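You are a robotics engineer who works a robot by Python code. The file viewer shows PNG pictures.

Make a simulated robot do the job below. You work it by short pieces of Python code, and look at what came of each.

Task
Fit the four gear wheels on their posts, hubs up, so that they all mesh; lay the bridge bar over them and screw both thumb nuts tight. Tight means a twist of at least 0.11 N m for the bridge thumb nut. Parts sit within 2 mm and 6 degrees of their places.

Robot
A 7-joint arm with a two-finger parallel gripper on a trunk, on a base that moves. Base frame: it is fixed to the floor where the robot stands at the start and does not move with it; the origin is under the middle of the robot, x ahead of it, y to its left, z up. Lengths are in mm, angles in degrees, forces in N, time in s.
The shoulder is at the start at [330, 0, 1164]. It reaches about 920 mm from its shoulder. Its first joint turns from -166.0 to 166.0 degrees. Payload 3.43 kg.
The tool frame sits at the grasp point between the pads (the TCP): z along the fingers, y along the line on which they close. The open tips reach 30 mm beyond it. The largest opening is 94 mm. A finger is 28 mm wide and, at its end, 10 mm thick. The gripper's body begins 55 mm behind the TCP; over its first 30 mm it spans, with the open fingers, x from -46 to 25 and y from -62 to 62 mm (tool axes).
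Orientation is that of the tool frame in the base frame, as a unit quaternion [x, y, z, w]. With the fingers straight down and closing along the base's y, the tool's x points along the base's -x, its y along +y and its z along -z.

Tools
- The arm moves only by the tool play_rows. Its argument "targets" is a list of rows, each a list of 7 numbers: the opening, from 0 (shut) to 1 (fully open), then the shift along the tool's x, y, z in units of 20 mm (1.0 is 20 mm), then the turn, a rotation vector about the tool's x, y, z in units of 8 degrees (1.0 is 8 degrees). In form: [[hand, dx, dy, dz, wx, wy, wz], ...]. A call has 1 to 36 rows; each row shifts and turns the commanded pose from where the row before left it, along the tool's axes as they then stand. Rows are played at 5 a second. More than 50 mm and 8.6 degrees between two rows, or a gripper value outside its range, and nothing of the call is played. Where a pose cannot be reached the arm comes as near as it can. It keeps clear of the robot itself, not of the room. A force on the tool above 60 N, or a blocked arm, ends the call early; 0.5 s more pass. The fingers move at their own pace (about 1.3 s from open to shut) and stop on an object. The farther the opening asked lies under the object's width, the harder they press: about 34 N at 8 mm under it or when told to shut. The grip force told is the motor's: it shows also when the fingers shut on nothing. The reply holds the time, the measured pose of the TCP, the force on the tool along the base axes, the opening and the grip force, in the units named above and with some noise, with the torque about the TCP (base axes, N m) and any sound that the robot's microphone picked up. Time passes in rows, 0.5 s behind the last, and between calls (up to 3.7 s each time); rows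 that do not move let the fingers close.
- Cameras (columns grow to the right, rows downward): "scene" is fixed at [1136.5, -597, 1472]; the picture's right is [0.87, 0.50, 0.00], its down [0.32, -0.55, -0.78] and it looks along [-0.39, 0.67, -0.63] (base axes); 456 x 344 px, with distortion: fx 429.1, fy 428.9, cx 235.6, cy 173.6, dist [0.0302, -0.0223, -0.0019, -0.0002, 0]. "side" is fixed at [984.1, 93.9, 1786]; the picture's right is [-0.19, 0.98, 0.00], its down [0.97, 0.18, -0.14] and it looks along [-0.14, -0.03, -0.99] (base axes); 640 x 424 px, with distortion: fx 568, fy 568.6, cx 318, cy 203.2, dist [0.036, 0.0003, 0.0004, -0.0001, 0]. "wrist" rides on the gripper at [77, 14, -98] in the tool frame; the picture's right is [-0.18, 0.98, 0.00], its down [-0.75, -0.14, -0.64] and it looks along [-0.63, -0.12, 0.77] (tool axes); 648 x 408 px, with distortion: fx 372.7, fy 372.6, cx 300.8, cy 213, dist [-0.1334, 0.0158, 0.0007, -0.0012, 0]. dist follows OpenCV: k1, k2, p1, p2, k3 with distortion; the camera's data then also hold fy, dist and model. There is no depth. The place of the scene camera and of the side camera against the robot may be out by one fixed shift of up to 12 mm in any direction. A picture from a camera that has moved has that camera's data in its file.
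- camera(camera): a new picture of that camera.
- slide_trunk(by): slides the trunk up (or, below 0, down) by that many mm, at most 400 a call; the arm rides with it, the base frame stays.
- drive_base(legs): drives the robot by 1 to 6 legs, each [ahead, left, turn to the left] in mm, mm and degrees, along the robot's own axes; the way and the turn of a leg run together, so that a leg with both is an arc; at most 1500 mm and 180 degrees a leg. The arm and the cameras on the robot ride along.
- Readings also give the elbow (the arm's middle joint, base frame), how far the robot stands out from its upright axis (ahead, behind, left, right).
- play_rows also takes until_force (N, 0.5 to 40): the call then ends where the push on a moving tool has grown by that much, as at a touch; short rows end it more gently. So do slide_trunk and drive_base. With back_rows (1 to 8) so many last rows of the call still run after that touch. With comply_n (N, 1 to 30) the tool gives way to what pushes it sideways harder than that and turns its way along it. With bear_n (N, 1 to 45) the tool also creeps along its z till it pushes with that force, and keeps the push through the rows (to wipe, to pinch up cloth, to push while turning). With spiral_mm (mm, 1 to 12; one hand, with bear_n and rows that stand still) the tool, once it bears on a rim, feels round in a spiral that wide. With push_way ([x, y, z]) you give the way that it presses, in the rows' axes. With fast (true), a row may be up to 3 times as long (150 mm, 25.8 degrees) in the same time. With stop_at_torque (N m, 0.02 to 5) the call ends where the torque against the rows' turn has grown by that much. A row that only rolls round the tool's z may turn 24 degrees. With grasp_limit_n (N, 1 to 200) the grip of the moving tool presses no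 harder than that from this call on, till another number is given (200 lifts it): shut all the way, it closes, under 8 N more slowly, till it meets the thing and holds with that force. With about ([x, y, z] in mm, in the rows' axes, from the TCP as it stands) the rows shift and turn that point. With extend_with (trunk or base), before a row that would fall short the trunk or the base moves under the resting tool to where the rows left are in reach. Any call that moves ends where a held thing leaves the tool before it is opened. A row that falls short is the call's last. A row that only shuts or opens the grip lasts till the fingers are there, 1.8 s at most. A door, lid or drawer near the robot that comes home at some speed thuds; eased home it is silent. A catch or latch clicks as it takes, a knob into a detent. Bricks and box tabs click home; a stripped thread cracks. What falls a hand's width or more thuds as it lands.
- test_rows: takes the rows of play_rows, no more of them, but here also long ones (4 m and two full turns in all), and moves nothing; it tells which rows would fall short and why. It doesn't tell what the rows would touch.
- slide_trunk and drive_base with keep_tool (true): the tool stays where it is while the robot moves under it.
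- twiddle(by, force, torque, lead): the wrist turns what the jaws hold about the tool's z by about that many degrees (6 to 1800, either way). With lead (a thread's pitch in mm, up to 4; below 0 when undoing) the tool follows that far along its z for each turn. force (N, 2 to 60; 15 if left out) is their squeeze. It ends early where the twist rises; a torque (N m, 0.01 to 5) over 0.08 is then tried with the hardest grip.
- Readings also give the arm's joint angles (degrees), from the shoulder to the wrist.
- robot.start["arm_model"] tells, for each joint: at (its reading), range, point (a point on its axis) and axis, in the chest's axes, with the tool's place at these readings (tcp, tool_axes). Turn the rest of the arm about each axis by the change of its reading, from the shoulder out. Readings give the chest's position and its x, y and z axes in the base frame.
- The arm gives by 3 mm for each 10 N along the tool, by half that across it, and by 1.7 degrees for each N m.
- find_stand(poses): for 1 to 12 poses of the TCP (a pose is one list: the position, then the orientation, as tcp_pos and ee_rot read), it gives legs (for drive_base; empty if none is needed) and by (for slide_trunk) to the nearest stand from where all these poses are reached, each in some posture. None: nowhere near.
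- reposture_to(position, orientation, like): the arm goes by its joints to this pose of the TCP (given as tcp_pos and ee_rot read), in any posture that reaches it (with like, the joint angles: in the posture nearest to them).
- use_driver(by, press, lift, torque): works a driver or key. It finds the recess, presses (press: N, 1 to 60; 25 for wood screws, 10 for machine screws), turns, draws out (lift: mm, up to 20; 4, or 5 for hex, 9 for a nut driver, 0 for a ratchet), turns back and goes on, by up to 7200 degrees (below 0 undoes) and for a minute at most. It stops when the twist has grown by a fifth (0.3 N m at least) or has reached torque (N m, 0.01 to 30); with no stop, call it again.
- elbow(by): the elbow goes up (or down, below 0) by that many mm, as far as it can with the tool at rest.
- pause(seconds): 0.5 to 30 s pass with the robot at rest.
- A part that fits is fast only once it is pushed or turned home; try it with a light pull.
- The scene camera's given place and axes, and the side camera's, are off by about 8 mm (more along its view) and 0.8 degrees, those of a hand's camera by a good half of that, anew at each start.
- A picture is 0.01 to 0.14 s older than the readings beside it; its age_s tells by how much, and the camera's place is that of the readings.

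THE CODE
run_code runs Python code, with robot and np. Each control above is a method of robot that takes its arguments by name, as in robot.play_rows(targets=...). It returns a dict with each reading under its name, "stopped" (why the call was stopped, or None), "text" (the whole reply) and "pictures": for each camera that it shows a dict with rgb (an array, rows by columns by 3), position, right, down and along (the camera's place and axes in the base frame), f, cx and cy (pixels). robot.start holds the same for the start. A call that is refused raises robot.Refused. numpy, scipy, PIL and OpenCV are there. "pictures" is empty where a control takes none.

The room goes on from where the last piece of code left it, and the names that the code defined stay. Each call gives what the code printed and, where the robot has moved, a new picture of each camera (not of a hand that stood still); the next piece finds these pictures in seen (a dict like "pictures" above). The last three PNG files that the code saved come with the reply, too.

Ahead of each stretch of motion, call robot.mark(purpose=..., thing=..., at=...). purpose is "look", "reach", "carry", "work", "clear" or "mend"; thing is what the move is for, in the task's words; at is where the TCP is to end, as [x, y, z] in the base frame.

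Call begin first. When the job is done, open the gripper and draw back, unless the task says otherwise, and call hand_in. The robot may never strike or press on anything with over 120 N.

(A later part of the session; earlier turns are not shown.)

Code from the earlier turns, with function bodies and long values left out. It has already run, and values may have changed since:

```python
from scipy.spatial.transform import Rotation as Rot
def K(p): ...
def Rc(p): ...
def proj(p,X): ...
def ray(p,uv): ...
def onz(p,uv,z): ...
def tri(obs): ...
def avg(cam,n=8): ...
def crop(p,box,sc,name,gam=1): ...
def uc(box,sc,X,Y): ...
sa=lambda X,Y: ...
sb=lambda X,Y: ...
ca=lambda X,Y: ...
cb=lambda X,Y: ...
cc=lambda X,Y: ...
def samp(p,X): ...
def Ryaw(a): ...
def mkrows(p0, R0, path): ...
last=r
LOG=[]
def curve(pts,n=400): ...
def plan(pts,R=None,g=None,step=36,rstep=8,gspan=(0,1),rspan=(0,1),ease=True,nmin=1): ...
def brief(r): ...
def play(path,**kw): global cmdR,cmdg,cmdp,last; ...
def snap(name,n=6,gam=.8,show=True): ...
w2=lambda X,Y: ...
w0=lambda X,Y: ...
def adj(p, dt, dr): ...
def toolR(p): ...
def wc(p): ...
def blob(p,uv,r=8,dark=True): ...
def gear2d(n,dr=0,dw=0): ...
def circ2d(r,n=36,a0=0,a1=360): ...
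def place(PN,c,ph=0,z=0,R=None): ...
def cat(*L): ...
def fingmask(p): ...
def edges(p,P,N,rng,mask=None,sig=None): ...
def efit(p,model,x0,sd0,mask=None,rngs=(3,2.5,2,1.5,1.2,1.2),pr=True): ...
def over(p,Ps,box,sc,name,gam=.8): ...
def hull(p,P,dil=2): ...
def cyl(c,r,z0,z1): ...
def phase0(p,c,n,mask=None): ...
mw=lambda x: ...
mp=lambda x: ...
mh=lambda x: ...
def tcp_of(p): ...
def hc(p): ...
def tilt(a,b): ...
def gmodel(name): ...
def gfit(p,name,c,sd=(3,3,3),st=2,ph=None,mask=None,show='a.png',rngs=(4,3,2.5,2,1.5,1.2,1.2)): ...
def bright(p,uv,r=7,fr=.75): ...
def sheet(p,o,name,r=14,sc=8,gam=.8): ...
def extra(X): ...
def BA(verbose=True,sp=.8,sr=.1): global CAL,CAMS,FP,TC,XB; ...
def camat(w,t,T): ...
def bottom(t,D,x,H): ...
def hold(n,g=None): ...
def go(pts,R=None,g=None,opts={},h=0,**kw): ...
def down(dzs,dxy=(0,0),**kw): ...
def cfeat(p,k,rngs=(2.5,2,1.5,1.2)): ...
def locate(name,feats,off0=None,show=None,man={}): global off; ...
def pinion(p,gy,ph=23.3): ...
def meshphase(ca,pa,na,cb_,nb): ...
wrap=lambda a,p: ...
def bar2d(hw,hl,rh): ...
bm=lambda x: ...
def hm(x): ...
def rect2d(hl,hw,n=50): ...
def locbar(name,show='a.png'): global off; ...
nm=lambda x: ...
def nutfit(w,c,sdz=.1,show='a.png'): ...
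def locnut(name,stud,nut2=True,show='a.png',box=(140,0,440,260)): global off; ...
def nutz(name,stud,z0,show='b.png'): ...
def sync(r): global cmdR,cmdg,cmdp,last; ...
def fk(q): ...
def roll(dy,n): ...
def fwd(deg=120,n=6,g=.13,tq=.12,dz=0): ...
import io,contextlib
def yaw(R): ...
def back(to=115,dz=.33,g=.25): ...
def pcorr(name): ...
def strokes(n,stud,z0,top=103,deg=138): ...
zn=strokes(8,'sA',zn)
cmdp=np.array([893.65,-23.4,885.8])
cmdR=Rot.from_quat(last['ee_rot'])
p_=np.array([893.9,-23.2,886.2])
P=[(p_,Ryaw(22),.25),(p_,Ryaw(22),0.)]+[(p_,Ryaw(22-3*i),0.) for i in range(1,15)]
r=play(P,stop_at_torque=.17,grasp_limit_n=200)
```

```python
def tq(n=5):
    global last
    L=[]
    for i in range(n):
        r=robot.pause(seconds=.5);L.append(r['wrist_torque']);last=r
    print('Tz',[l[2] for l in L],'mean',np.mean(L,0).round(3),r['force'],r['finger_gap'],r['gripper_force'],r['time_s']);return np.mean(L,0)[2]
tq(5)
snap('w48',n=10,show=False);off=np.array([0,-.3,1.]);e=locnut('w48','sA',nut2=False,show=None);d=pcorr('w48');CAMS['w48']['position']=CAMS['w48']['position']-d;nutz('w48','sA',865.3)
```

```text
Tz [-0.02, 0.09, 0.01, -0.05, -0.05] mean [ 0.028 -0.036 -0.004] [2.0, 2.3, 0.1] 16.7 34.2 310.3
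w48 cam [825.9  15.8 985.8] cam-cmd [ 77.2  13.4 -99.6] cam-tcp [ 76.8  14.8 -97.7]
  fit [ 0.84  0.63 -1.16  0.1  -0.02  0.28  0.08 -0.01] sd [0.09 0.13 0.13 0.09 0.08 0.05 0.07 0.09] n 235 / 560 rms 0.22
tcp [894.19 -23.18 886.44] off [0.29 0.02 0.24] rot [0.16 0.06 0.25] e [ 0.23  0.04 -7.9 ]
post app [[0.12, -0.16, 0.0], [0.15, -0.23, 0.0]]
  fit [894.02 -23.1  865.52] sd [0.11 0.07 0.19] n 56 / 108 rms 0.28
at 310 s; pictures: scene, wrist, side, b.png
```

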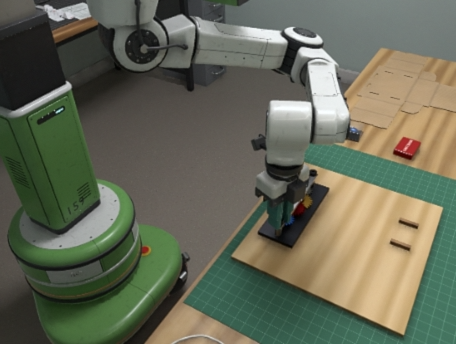

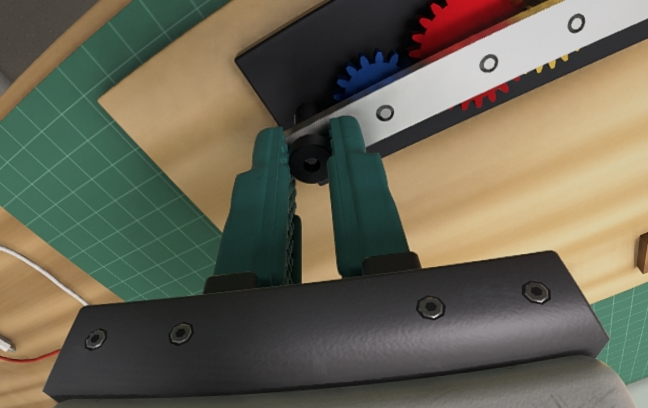

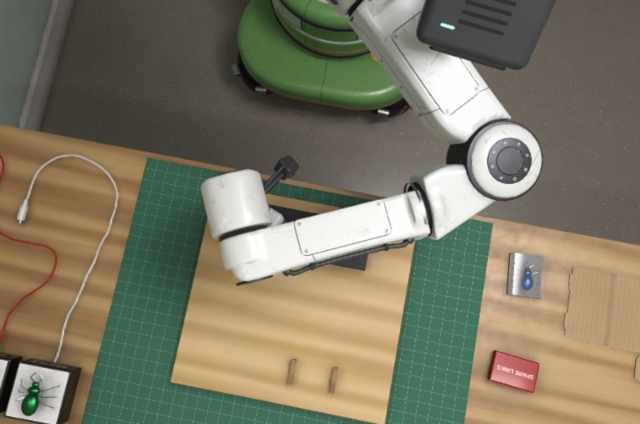

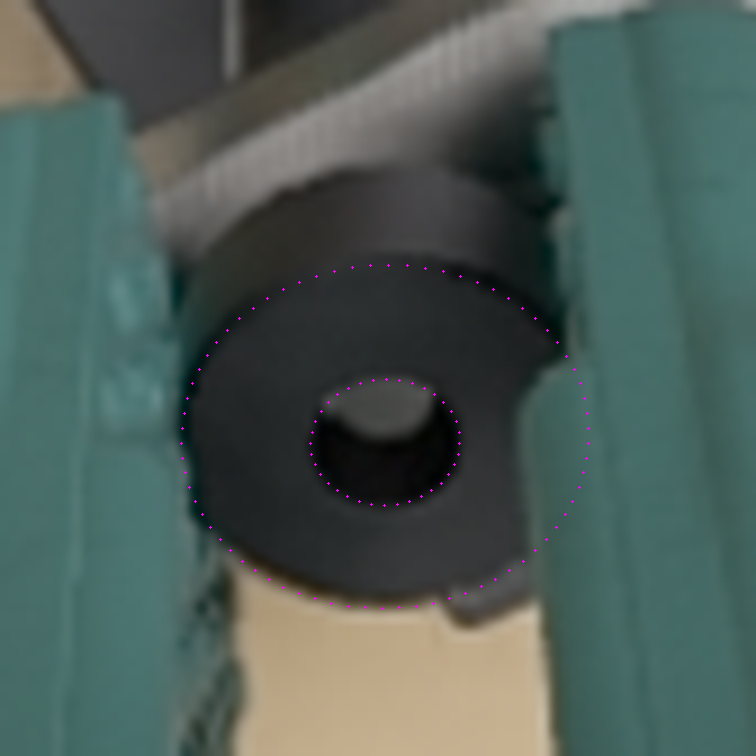

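```python
r=back(to=90,dz=.2)
def turn_to(tqv,step=4,n=10,close=False):
    global cmdR
    y0=yaw(cmdR)
    P=([(cmdp.copy(),cmdR,0.)] if close else [])+[(cmdp.copy(),Ryaw(y0-step*i),0.) for i in range(1,n+1)]
    r=play(P,stop_at_torque=tqv);y=yaw(Rot.from_quat(r['ee_rot']));print('turned',round(y0-y,1),'yaw',round(y,1))
    if r['stopped']:cmdR=Ryaw(y)
    return r
r=play(hold(1,0.))
r=turn_to(.13)
```

```text
stopped: None | tcp [893.5, -24.2, 887.8] cmd [893.9 -23.2 886. ] rot [0.708, -0.706, 0.001, 0.001] F [0.3, 0.3, -0.3] T [0.01, 0.0, 0.0] gap 23.7 0.1 t 312.6
    joint angles: [-57.8, 72.2, 90.8, 121.8, -74.4, -98.5, -153.0]
    joints allow a turn about the tool's z of: [130.0, -20.0]
    trunk travel left (down, up): [-361.0, 249.0]
  stopped: None | tcp [892.8, -24.2, 888.5] cmd [893.9 -23.2 886. ] rot [0.708, -0.706, 0.0, 0.002] F [0.4, -0.7, 1.1] T [0.08, 0.11, -0.04] gap 17.0 34.0 t 313.4
    mean force: [-1.11, 0.11, 0.26]
    joint angles: [-57.8, 72.2, 90.8, 121.9, -74.5, -98.6, -153.0]
    joints allow a turn about the tool's z of: [130.0, -20.0]
    trunk travel left (down, up): [-361.0, 249.0]
  stopped: stopped in row 2: the torque grew by the amount asked; the commanded pose is now the measured one | tcp [892.8, -24.1, 888.5] cmd [893.9 -23.2 886. ] rot [-0.701, 0.714, 0.0, -0.003] F [-1.3, -0.4, 0.7] T [0.0, 0.11, -0.08] gap 17.0 34.3 t 314.2
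    joint angles: [-57.8, 72.1, 90.7, 121.8, -74.5, -98.8, -151.9]
    joints allow a turn about the tool's z of: [130.0, -20.0]
    trunk travel left (down, up): [-362.0, 248.0]
    stopped in row 2: the torque grew by the amount asked; the commanded pose is now the measured one
turned 1.1 yaw 88.9
at 314 s; pictures: scene, wrist, side
```

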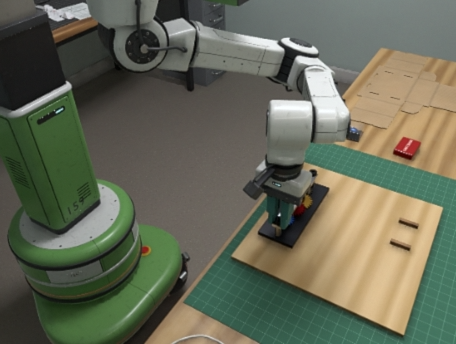

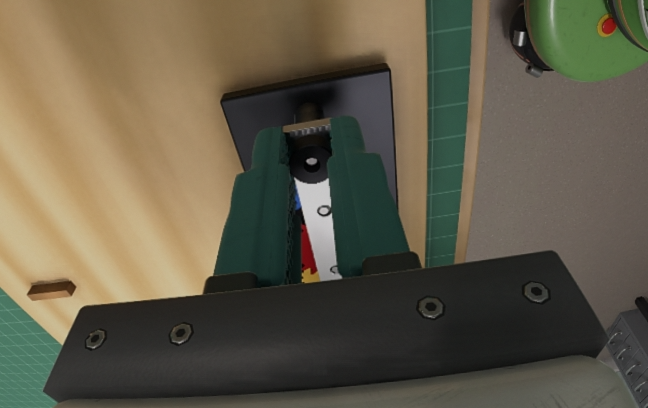

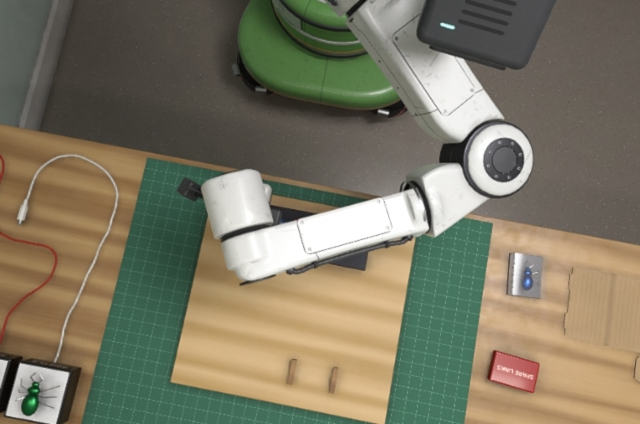

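```python
snap('w49',n=8,show=False);off=np.array([0,-.3,1.]);e=locnut('w49','sA',nut2=False,show=None);d=pcorr('w49');CAMS['w49']['position']=CAMS['w49']['position']-d;nutz('w49','sA',865.3)
for i in range(4):
    with contextlib.redirect_stdout(io.StringIO()): r=turn_to(.32,step=3,n=2)
    print(r['stopped'],r['wrist_torque'],r['force'],r['finger_gap'],r['gripper_force'],round(yaw(Rot.from_quat(r['ee_rot'])),1),round(yaw(cmdR),1),r['joint angles'][-1],[l for l in r['text'].split('\n') if 'sound' in l.lower() or 'heard' in l])
    if r['stopped']:break
```

```text
w49 cam [877.5 -99.3 986.7] cam-cmd [  76.4   15.  -100.7] cam-tcp [ 75.5  13.9 -98.2]
  fit [ 0.74 -1.   -1.09 -0.18 -0.07  0.32 -0.46 -0.65] sd [0.17 0.1  0.14 0.11 0.12 0.06 0.09 0.08] n 157 / 560 rms 0.14
tcp [893.74 -24.46 886.9 ] off [-0.16 -1.26  0.9 ] rot [-0.25  0.07  0.36] e [ 0.03 -0.98 -7.45]
post app [[-0.14, -0.65, 0.0], [0.14, -0.02, 0.0]]
  fit [894.   -23.43 865.49] sd [0.04 0.1  0.16] n 64 / 108 rms 0.22
None [0.0, -0.05, 0.23] [-1.2, -0.2, 1.7] 17.0 33.7 83.7 82.9 -146.5 []
None [-0.02, -0.07, 0.17] [-1.2, 0.2, 1.0] 17.0 33.7 77.2 76.9 -140.4 []
None [0.02, 0.02, 0.09] [-2.9, 1.8, 1.5] 17.0 33.7 71.2 70.9 -134.7 []
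None [0.05, 0.01, 0.13] [-0.9, -0.1, 0.9] 16.6 34.3 65.7 64.9 -129.2 []
at 317 s; pictures: scene, wrist, side, b.png
```

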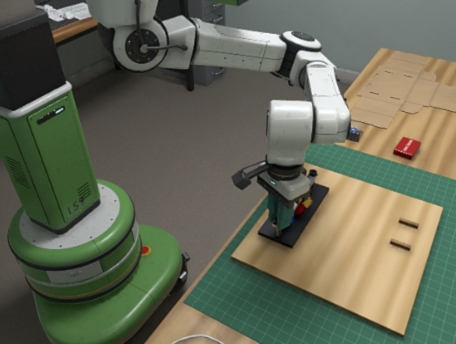

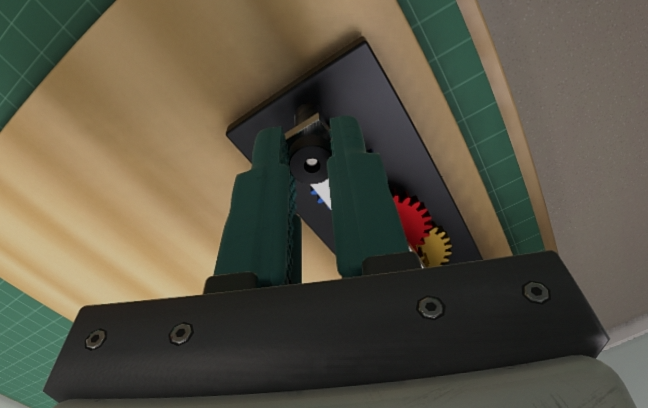

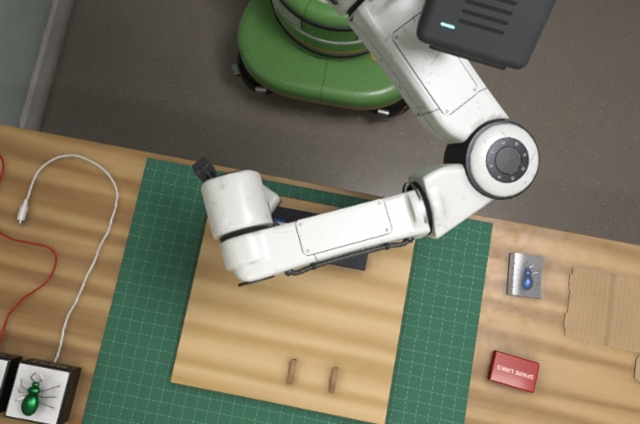

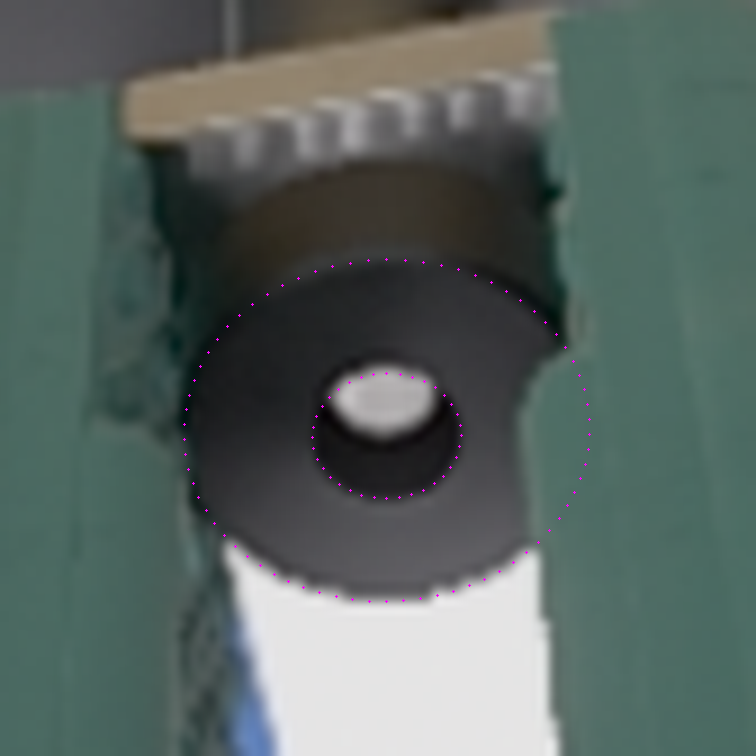

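```python
print({k for *_,r_ in LOG for k in r_})
robot.mark(purpose='clear',thing='second thumb nut',at=[850,-35,990])
r=play(hold(1,.28))
r=go([cmdp+[0,0,55],[850,-35,990]],g=.9,step=28,gspan=(.35,.9))
snap('w50',n=8)
S2=avg('side',8);C2=avg('scene',8)
crop(C2,(245,150,365,270),9,'a.png',.7);crop(S2,(160,170,430,424),4,'b.png',.8);
```

```text
{'text', 'force', 'robot x, y, heading', 'chest axes', 'stopped in row 9', 'pictures', 'stopped', 'gripper_force', 'mean force', 'stopped in row 7', 'trunk travel left (down, up)', 'stands out', 'wrist_torque', 'stopped in row 2', 'tcp_pos', 'elbow', 'ee_rot', 'joint angles', 'finger_gap', 'chest position', 'time_s', "joints allow a turn about the tool's z of"}
  stopped: None | tcp [893.4, -24.0, 888.6] cmd [893.9 -23.2 886. ] rot [-0.538, 0.843, 0.001, -0.002] F [0.8, 0.0, -0.2] T [0.01, 0.0, -0.01] gap 26.5 0.0 t 317.8
    mean force: [-0.2, -0.17, 0.34]
    joint angles: [-57.5, 74.6, 92.4, 121.5, -75.9, -96.0, -128.6]
    joints allow a turn about the tool's z of: [110.0, -50.0]
    trunk travel left (down, up): [-362.0, 248.0]
  stopped: None | tcp [850.8, -36.0, 991.8] cmd [850. -35. 990.] rot [-0.538, 0.843, 0.0, -0.001] F [0.2, -0.3, 0.3] T [0.04, 0.03, 0.0] gap 84.6 0.0 t 319.5
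    joint angles: [-54.9, 82.3, 79.8, 130.5, -90.7, -102.7, -139.9]
    joints allow a turn about the tool's z of: [310.0, -30.0]
    trunk travel left (down, up): [-362.0, 248.0]
w50 cam [ 803.8  -98.8 1089.5] cam-cmd [ 77.4  14.8 -99.5] cam-tcp [ 76.8  16.  -97.7]
at 320 s; pictures: scene, wrist, side, w.png, a.png, b.png
```

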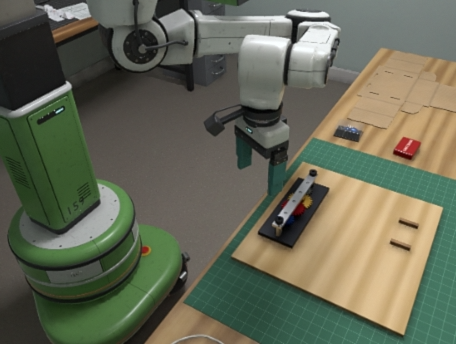

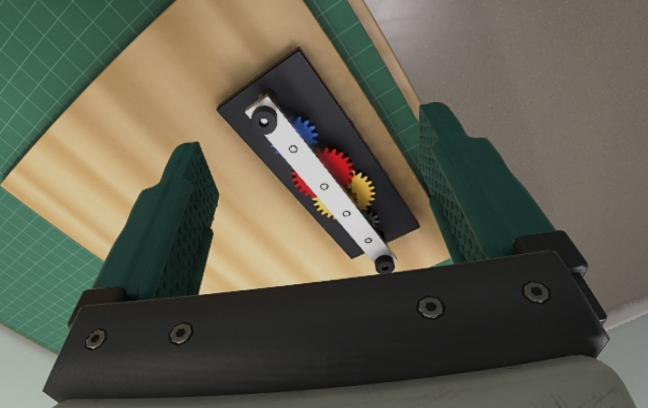

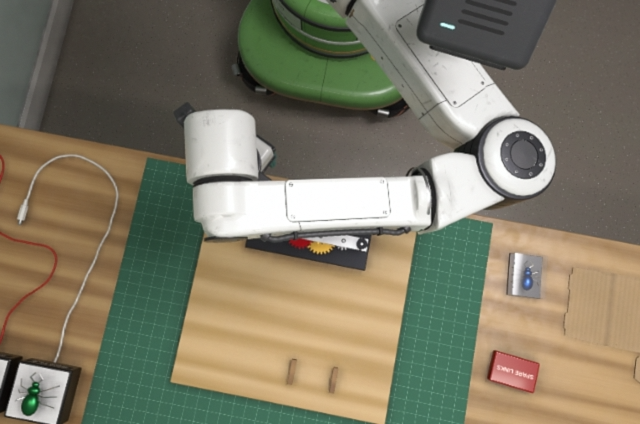

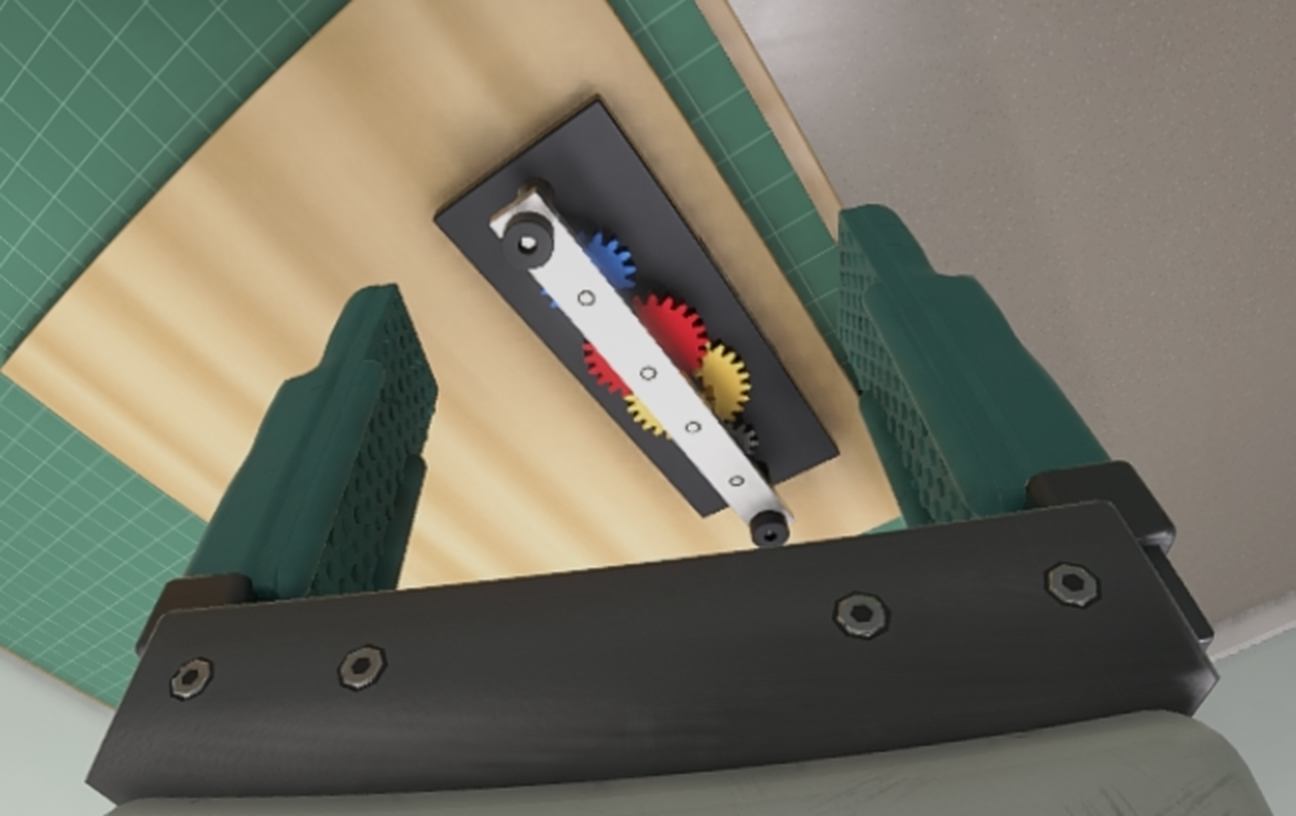

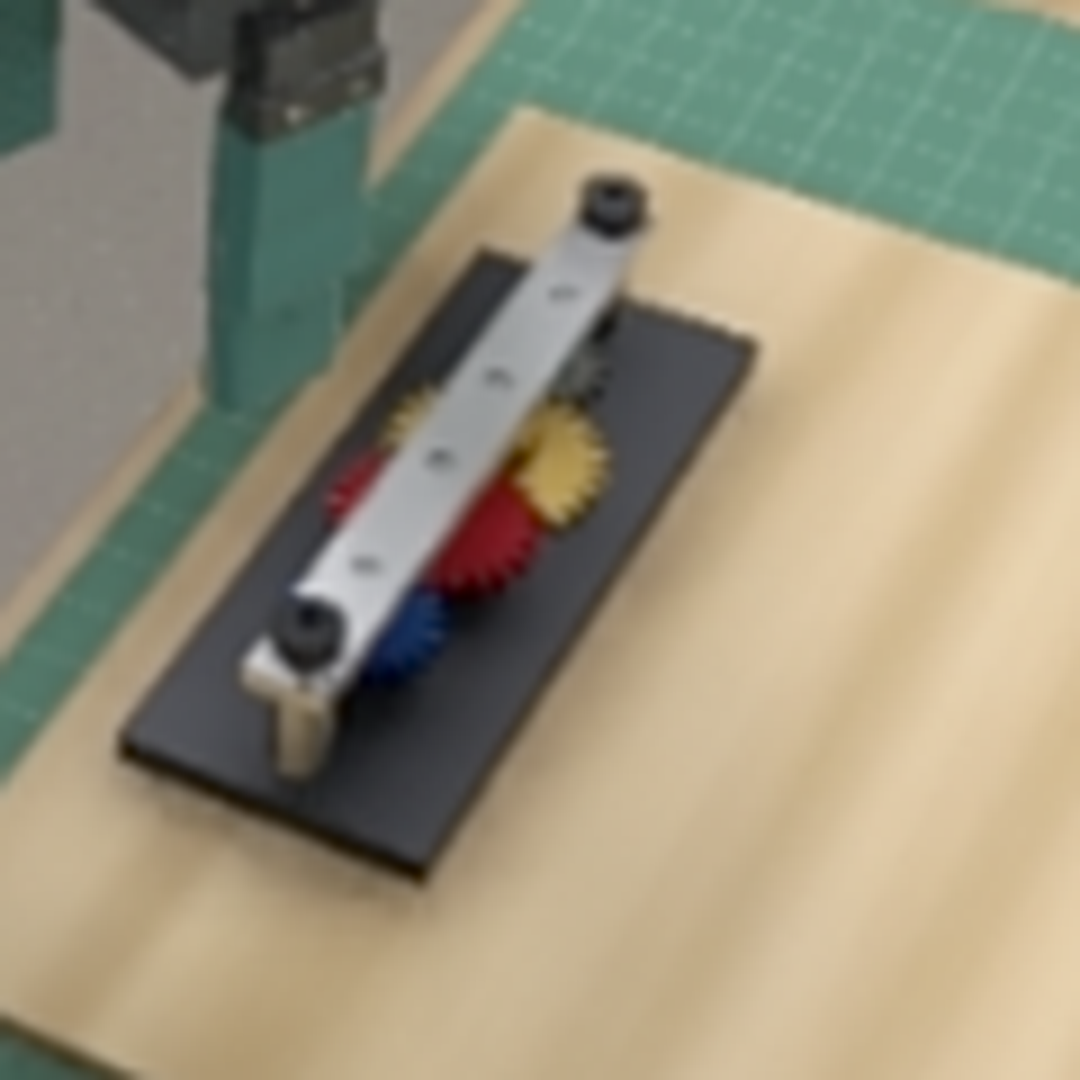

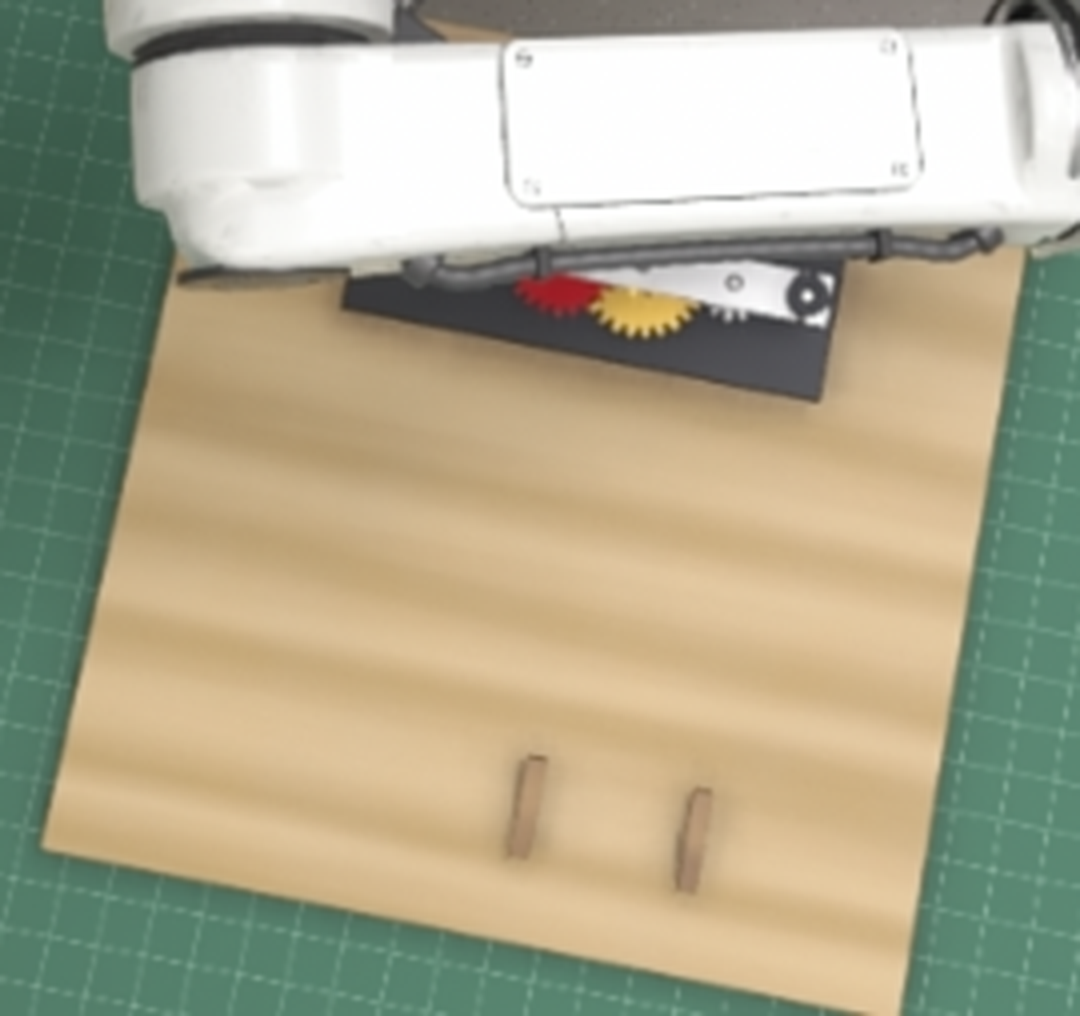

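Request:
hand_in()

```text
Handed in.
```

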